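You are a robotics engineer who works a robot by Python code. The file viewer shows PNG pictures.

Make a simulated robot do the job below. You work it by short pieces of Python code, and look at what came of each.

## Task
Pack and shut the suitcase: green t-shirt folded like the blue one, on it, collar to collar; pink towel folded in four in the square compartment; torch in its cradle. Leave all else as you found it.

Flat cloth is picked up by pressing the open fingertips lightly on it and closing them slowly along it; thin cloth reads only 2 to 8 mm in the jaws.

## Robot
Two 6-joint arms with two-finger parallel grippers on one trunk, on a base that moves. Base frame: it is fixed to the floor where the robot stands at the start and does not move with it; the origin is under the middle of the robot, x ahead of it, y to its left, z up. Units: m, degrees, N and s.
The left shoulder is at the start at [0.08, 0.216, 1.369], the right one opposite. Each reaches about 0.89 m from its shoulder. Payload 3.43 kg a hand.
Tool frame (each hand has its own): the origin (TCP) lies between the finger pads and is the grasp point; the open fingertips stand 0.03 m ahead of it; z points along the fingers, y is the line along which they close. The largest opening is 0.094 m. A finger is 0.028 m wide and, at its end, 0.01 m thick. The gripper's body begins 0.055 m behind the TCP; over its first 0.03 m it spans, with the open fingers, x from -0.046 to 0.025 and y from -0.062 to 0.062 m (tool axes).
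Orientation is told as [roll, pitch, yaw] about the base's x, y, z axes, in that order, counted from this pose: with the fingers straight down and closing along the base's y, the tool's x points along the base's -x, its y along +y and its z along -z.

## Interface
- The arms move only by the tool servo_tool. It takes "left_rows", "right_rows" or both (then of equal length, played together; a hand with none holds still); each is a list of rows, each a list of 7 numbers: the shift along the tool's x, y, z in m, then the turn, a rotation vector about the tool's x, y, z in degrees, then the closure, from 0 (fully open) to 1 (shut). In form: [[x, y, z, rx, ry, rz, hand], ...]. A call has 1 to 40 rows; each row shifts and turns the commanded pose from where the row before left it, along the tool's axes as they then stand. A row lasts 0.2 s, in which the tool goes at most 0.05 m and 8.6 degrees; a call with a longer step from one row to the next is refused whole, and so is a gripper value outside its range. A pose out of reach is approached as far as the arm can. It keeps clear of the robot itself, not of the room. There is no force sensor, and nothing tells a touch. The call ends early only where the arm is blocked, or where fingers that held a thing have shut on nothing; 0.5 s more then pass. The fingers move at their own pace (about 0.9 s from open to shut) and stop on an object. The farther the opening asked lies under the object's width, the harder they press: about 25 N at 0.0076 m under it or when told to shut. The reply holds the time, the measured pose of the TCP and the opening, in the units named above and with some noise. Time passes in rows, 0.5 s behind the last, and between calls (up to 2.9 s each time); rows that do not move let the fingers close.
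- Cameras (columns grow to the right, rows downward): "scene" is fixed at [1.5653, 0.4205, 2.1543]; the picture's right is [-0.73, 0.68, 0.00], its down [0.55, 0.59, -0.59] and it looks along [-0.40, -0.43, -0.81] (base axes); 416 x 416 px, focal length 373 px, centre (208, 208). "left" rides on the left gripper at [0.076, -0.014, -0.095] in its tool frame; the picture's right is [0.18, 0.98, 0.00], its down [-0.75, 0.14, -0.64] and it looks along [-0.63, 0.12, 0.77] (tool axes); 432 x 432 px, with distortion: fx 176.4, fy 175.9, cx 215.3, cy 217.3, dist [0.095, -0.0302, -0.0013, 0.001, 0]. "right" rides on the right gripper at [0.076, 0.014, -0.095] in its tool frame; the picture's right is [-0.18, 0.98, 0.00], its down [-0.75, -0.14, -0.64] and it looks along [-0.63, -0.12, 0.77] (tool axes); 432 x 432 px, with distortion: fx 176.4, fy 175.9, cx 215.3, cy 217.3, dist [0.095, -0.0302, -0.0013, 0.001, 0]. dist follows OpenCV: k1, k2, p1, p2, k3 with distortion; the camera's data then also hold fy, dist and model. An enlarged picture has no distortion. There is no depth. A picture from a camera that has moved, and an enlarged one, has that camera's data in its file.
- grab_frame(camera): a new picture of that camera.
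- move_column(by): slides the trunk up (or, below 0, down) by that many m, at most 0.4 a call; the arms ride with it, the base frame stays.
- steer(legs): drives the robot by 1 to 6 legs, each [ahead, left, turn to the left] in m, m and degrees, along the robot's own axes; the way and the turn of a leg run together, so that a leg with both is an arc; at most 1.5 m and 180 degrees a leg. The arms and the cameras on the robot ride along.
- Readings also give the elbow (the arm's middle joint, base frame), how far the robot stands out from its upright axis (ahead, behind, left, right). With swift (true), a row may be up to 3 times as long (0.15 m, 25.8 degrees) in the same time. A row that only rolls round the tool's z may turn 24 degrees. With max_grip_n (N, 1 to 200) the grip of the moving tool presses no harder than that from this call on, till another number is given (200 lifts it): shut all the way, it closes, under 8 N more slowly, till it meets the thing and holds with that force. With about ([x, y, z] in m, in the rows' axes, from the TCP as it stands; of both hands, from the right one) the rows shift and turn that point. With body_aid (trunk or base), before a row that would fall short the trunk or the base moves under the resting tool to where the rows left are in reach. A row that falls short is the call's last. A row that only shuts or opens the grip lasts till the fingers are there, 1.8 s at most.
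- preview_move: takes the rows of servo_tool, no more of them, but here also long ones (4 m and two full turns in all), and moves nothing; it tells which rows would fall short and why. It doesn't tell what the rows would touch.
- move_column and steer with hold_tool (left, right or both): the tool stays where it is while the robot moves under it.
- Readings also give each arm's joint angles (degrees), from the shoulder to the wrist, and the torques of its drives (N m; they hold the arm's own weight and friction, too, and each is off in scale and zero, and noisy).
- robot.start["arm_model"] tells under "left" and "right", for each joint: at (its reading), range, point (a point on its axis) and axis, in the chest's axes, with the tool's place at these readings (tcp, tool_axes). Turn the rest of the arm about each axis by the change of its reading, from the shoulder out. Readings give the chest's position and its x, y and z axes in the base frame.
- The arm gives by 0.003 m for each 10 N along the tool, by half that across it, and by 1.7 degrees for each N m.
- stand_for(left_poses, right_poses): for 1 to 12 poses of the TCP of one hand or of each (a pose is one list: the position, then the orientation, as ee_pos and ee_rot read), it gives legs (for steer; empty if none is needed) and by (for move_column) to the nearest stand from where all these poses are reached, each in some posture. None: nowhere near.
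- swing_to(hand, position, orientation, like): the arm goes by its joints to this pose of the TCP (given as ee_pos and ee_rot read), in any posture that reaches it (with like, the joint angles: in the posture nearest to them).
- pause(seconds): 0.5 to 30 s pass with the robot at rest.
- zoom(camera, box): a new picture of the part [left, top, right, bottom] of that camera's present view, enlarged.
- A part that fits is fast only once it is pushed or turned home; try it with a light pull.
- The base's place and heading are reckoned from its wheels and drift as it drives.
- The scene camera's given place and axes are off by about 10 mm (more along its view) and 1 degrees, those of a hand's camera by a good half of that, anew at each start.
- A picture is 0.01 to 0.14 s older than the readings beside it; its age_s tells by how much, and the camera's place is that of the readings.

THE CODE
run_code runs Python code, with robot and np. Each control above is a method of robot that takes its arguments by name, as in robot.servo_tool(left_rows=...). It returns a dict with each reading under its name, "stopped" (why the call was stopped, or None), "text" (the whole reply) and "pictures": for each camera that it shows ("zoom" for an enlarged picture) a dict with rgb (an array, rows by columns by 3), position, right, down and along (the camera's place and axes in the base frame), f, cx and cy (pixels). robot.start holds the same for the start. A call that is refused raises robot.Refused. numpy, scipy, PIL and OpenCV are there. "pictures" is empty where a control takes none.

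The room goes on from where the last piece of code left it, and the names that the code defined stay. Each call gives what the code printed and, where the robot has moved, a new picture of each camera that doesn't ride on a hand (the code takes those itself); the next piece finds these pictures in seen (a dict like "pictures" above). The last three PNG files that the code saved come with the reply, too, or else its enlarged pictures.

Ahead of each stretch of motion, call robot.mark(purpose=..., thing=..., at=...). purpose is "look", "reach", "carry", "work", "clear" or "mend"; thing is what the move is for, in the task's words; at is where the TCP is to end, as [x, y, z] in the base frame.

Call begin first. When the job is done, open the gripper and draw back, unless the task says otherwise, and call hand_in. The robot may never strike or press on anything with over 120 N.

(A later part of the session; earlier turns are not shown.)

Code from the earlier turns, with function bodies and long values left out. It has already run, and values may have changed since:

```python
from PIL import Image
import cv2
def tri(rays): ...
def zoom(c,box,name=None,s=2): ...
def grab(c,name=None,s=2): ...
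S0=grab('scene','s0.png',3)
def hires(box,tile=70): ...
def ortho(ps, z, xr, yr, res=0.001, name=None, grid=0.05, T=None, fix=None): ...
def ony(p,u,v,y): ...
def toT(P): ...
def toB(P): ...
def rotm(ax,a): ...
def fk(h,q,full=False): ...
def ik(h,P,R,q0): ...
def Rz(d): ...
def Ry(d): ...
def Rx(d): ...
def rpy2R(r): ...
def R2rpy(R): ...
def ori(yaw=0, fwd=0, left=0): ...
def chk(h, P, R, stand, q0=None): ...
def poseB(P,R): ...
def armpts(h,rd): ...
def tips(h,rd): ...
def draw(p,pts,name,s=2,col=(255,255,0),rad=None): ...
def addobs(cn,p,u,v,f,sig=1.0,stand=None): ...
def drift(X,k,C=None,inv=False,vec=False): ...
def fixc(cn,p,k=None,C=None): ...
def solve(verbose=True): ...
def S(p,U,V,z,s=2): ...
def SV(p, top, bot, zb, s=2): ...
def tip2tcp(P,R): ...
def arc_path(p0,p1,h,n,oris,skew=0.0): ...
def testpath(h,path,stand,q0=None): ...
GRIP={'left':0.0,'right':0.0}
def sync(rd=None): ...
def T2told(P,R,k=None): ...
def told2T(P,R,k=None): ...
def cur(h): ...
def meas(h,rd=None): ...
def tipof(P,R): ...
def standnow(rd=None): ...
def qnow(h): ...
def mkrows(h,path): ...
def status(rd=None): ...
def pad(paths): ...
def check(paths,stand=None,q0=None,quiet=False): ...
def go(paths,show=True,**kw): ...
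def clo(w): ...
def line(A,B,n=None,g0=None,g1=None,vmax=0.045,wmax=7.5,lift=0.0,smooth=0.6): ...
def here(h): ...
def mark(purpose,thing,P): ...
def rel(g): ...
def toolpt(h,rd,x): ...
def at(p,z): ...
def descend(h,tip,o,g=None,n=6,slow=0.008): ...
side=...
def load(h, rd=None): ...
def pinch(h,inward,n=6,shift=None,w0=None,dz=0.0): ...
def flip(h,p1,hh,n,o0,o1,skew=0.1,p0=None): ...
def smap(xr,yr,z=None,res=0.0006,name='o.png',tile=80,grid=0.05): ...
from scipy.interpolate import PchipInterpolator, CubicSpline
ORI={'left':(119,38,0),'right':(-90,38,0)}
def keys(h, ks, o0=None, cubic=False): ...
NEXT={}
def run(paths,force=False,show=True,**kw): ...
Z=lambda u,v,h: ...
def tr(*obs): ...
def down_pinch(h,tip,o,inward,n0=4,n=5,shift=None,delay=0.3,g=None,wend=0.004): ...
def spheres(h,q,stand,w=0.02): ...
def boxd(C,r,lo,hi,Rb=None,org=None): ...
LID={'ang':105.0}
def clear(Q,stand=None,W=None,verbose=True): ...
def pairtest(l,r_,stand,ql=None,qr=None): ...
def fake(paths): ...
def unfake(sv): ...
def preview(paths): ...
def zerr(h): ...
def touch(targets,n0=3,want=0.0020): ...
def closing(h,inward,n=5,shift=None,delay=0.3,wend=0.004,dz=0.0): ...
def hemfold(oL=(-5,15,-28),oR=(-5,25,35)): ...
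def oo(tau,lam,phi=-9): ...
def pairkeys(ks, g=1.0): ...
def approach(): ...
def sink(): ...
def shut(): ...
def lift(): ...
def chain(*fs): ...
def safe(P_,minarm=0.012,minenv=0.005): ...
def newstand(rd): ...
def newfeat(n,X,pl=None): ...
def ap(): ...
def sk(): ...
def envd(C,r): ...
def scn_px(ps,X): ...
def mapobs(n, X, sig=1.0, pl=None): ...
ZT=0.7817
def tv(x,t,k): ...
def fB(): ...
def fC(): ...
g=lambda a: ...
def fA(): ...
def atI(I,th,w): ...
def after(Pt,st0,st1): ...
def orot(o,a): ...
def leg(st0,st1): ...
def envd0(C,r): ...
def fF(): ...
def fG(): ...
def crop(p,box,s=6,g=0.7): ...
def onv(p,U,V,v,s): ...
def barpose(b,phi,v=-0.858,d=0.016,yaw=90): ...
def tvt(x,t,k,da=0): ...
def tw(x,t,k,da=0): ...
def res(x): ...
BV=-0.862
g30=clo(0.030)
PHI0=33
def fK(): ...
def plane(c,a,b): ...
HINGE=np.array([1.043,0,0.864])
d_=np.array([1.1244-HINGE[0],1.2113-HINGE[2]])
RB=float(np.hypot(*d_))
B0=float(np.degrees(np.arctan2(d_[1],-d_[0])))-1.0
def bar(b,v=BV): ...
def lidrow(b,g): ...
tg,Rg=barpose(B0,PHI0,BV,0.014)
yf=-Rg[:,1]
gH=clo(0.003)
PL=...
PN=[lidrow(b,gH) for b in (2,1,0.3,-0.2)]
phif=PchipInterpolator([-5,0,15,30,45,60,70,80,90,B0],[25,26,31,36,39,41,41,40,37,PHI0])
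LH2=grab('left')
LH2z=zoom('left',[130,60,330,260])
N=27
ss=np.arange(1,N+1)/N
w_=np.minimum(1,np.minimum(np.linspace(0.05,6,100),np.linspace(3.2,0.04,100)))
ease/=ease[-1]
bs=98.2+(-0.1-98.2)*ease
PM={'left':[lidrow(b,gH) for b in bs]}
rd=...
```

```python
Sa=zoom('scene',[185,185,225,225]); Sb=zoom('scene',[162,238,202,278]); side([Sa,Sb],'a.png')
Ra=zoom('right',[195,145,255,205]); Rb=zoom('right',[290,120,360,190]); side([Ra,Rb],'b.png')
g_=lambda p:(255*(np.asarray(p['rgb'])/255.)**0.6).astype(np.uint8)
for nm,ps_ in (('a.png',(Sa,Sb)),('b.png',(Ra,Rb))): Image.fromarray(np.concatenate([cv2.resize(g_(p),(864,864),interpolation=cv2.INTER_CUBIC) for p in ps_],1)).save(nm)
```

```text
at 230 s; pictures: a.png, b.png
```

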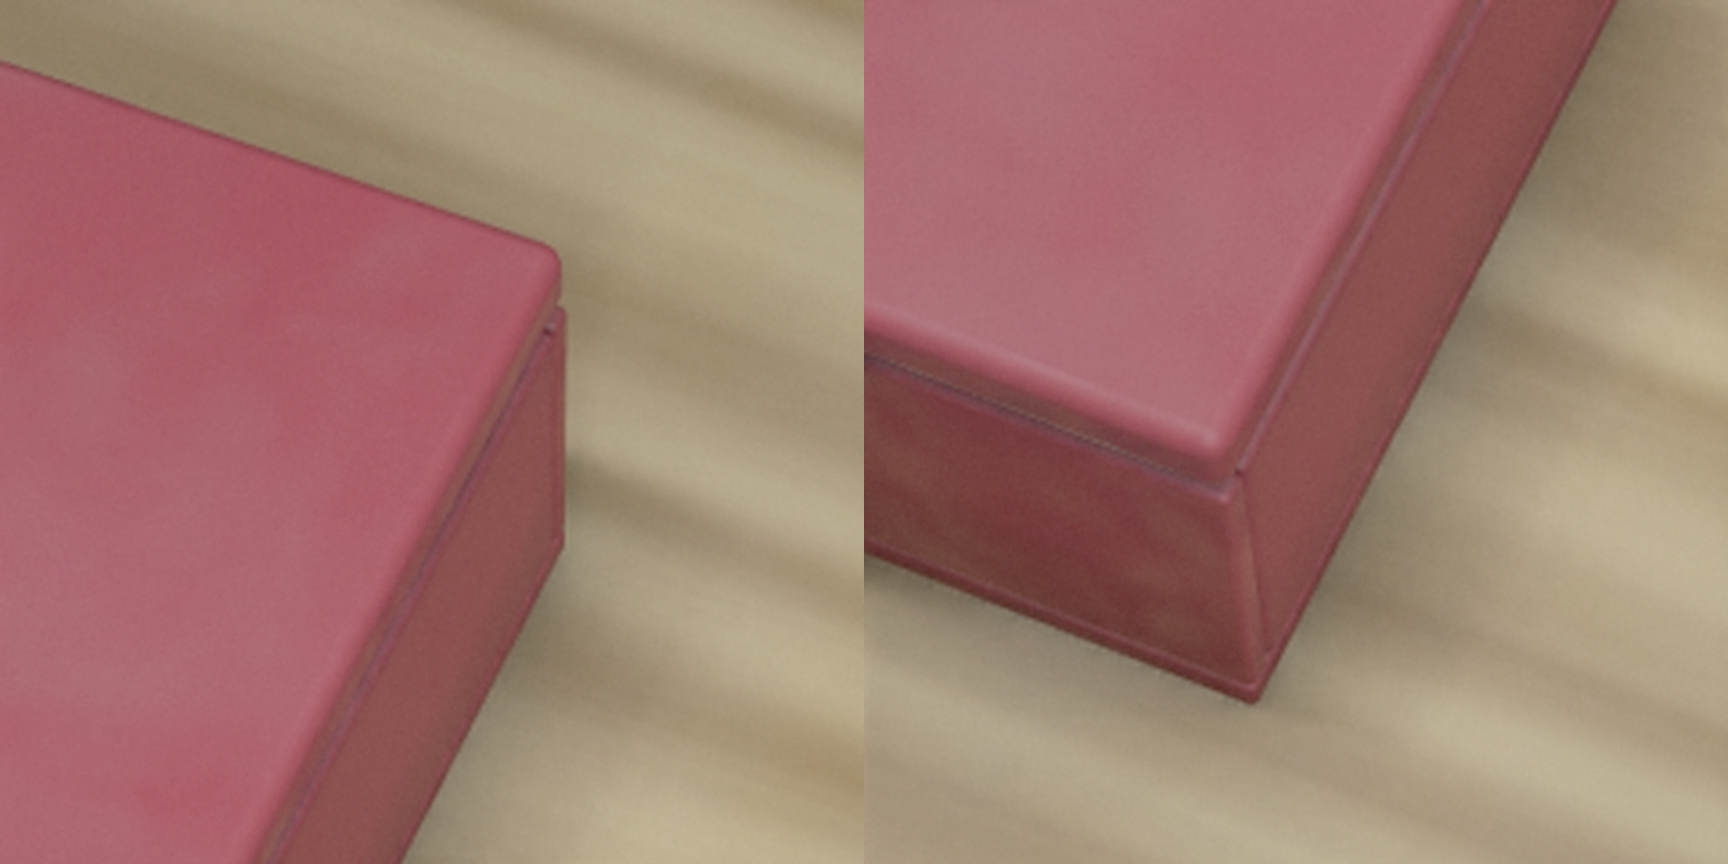

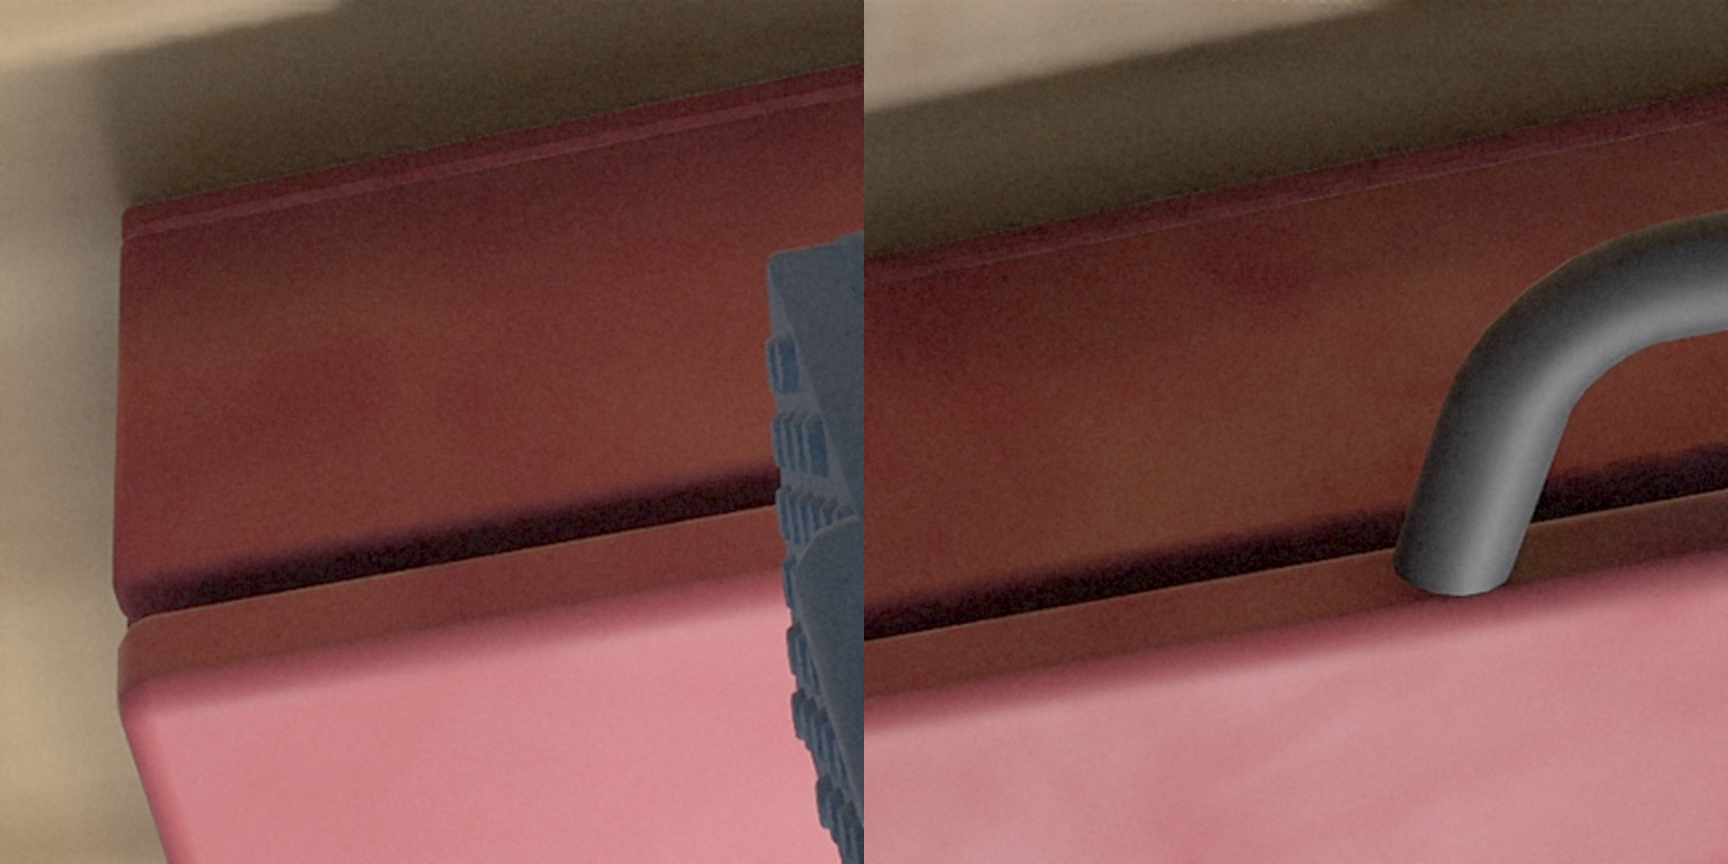

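```python
Pm,Rm=meas('left'); t0=tipof(*cur('left')); zt=cur('left')[1][:,2]; o0=ORI['left']; g24=clo(0.024)
t1=t0+[0,0,0.002]
PO={'left':keys('left',[(1,t1,o0,clo(0.012)),(3,t1+[-0.002,0,-0.001],o0,g24),(6,t1+[-0.002,0,-0.001]-0.035*zt,o0,g24),(13,(0.665,-0.77,0.985),oo(-26,0,85),0.0)]),
    'right':[here('right')]*6+[(cur('right')[0],cur('right')[1],GRIP['right']*(1-i/7)) for i in range(1,8)]}
NEXT['right']=ORI['right']; LID['ang']=0.0
if safe(PO,minenv=0.0):
    mark('clear','suitcase lid',(0.652,-0.771,1.012))
    rd=run(PO,show=False); status()
    LH4=grab('left'); RH4=grab('right'); side([LH4,RH4],'a.png')
    SC5=zoom('scene',[60,130,230,300],'c.png')
```

```text
left 13 ikerr 0.0001 at 12 qmin [-56. -36. 105. -25. -91. 153.] qmax [-49. -18. 138. -24. -80. 167.] dq 5.3 step 0.026 1.1
right 13 ikerr 0.0 at 0 qmin [ -12.  -17.  130.    1. -106.   -8.] qmax [ -12.  -17.  130.    1. -106.   -8.] dq 0.0 step 0.0 0.0
clear {'arms': (0.059, 6), 'l_case': (0.008, 2), 'l_lid': (0.006, 2)}
every row is in reach
left tip [ 0.6645 -0.7697  0.985 ] err mm [-0.4  0.2  0. ] deg [0.  0.2 0.2] w 0.0939 q [-50. -36. 138. -24. -91. 153.] tq [-1.2  -1.04  7.34 -0.65  0.34 -0.21]
right tip [ 0.6283 -1.0717  0.9852] err mm [ 0.2 -0.1  0.8] deg [ 0.1 -0.   0. ] w 0.0936 q [ -12.  -17.  131.    2. -106.   -9.] tq [ 0.34  2.75  6.95 -0.07  0.08 -0.24]
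stand [  0.366  -0.805 -21.271   1.48 ] clock 233.0 stopped None
at 233 s; pictures: scene, a.png, c.png
```

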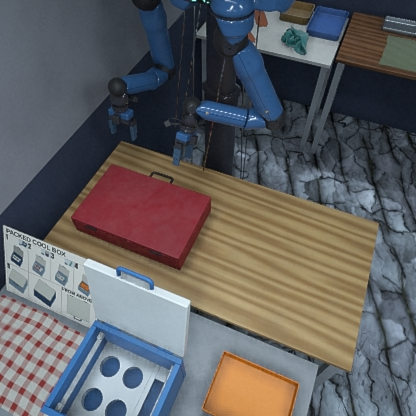

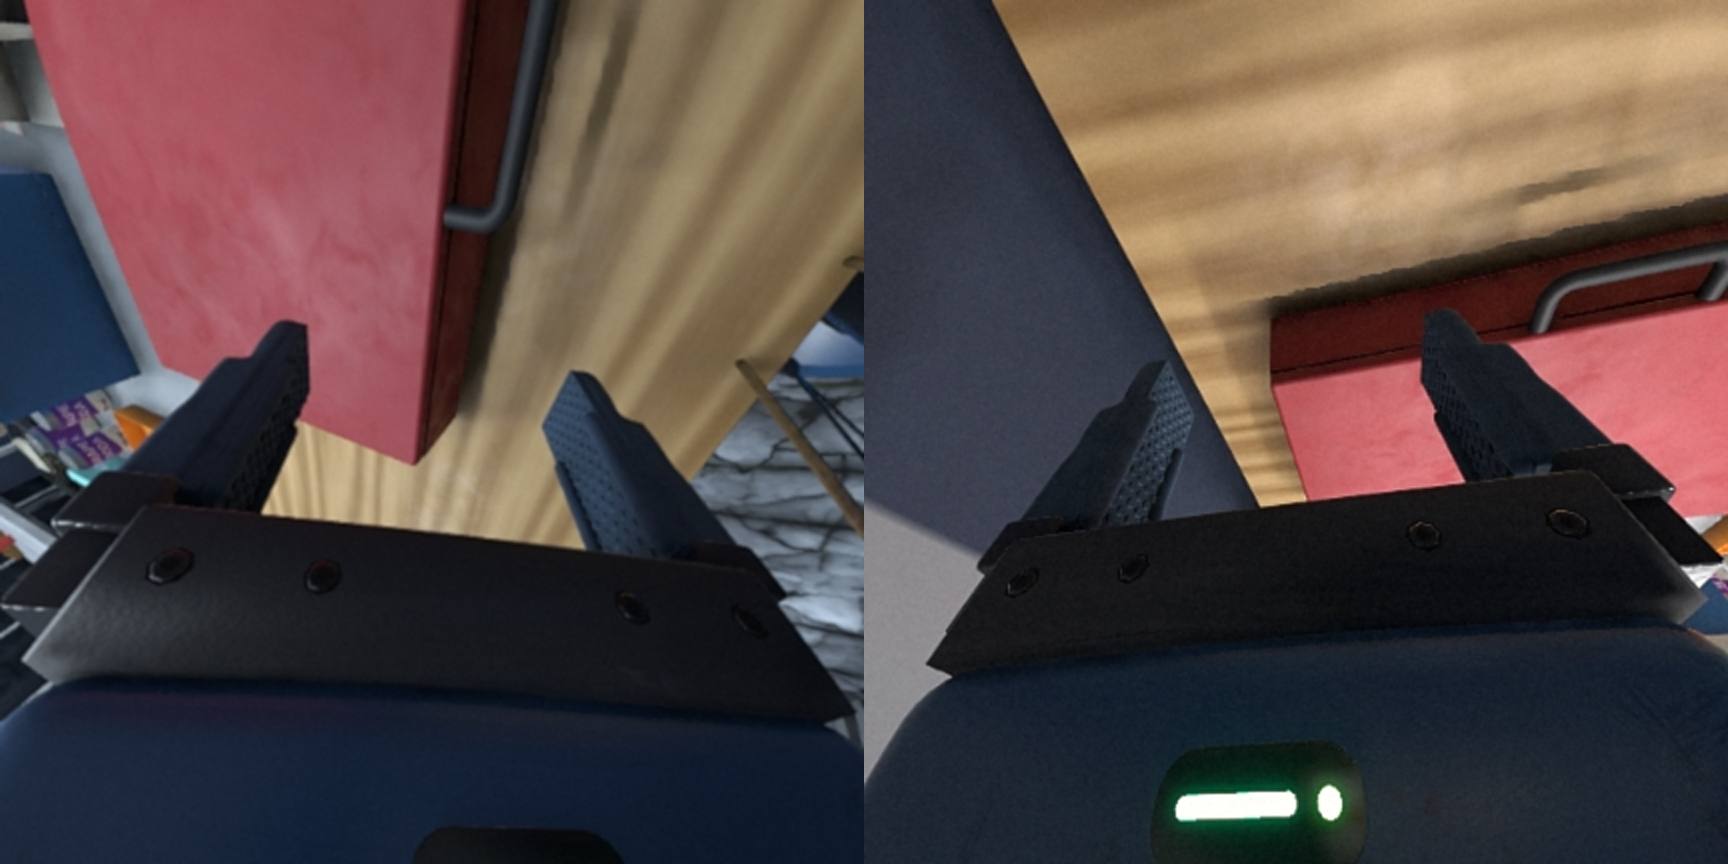

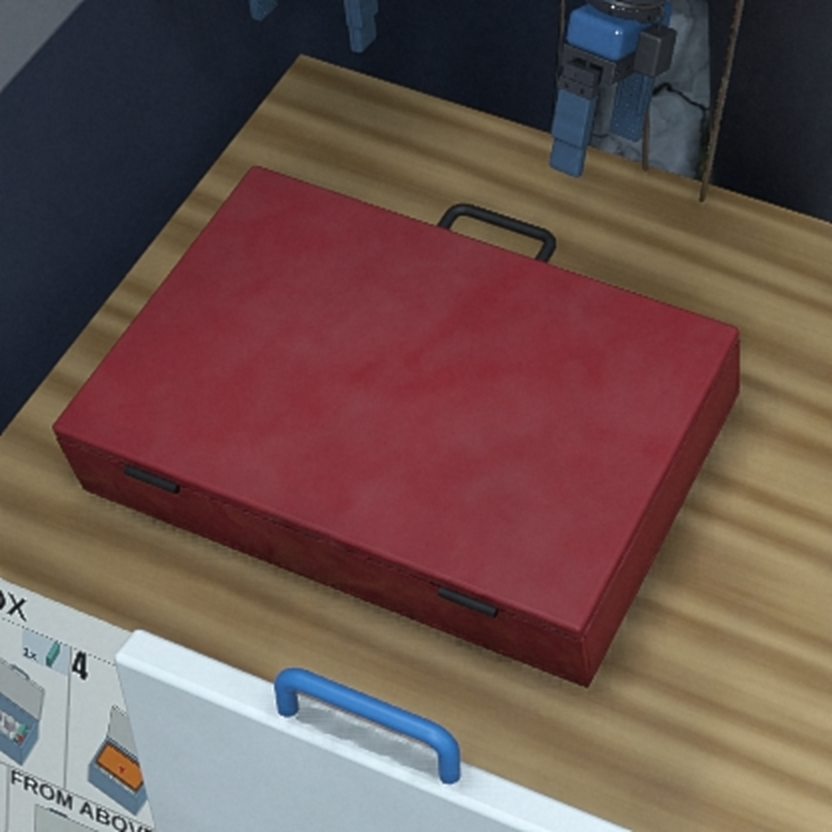

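```python
Sa=zoom('scene',[185,185,225,225]); Ra=zoom('right',[195,145,255,205])
Image.fromarray(np.concatenate([cv2.resize(g_(p),(864,864),interpolation=cv2.INTER_CUBIC) for p in (Sa,Ra)],1)).save('a.png')
SE=grab('scene'); side([S0,SE],'b.png')
print('near-left foot now',S(Sa,565,545,ZT,864/416).round(3))
```

```text
near-left foot now [ 0.715 -0.612  0.782]
at 233 s; pictures: a.png, b.png
```

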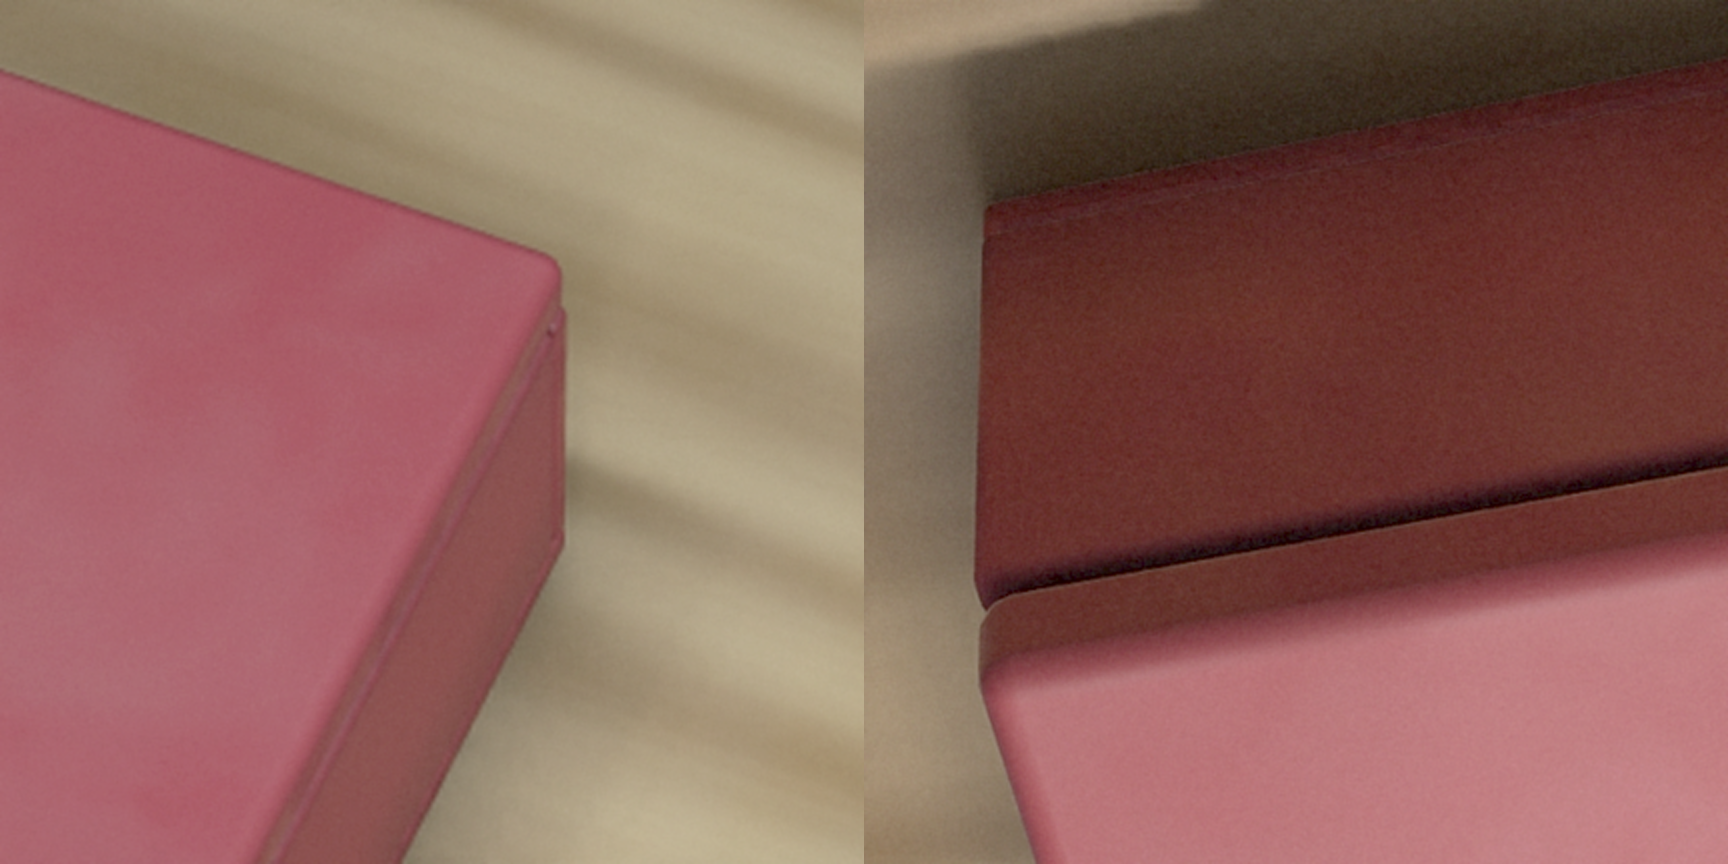

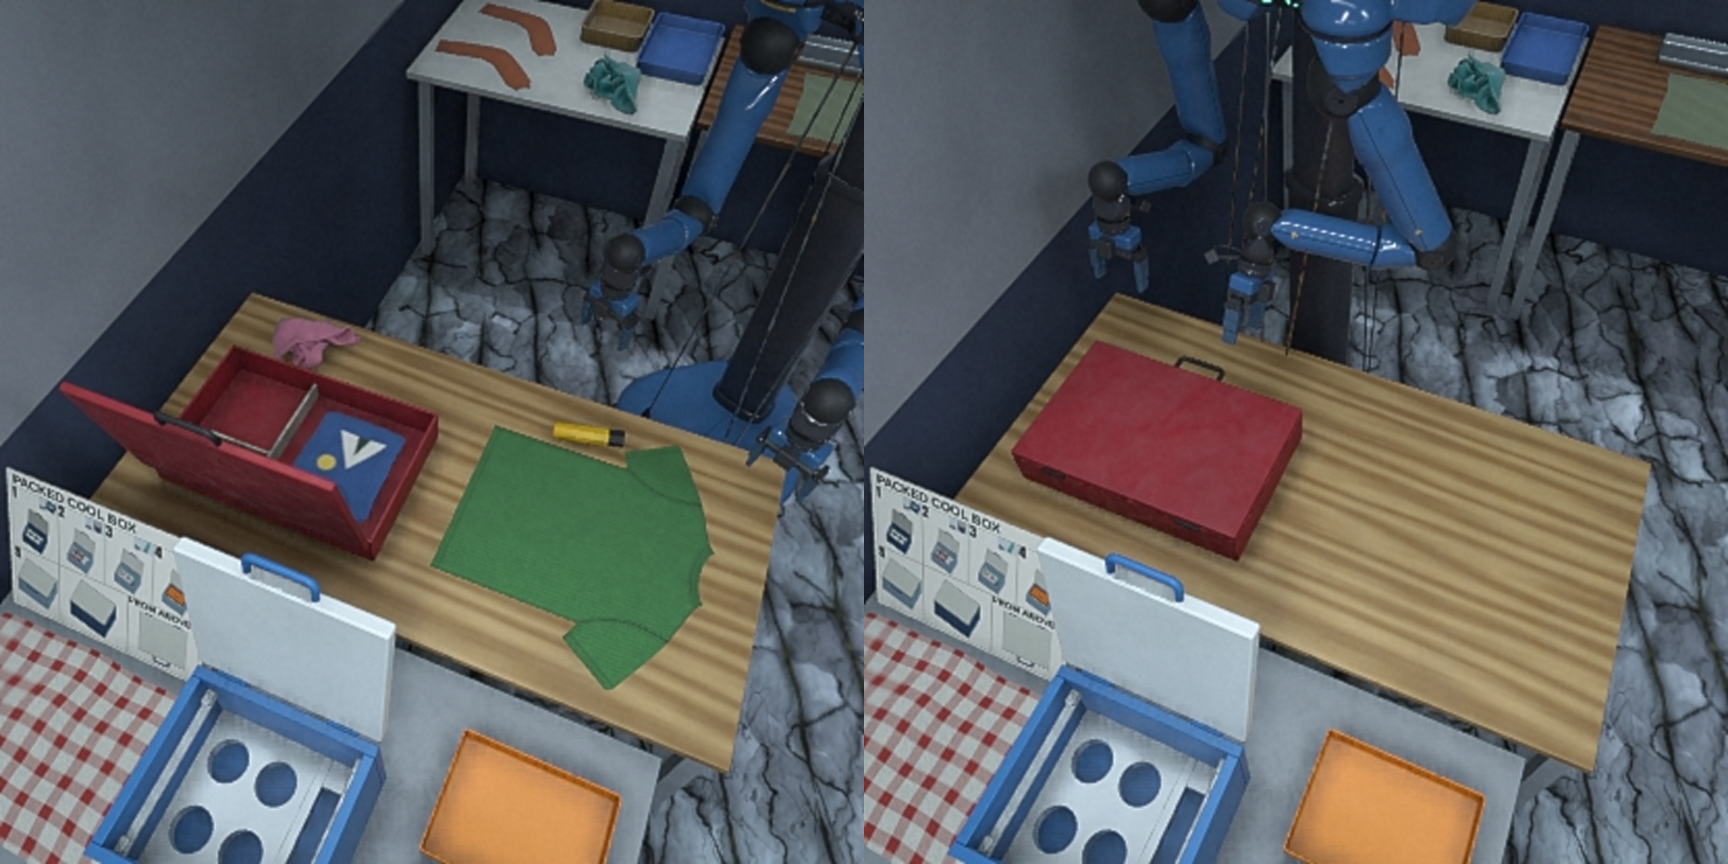

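Request:
hand_in()

```text
Handed in.
```

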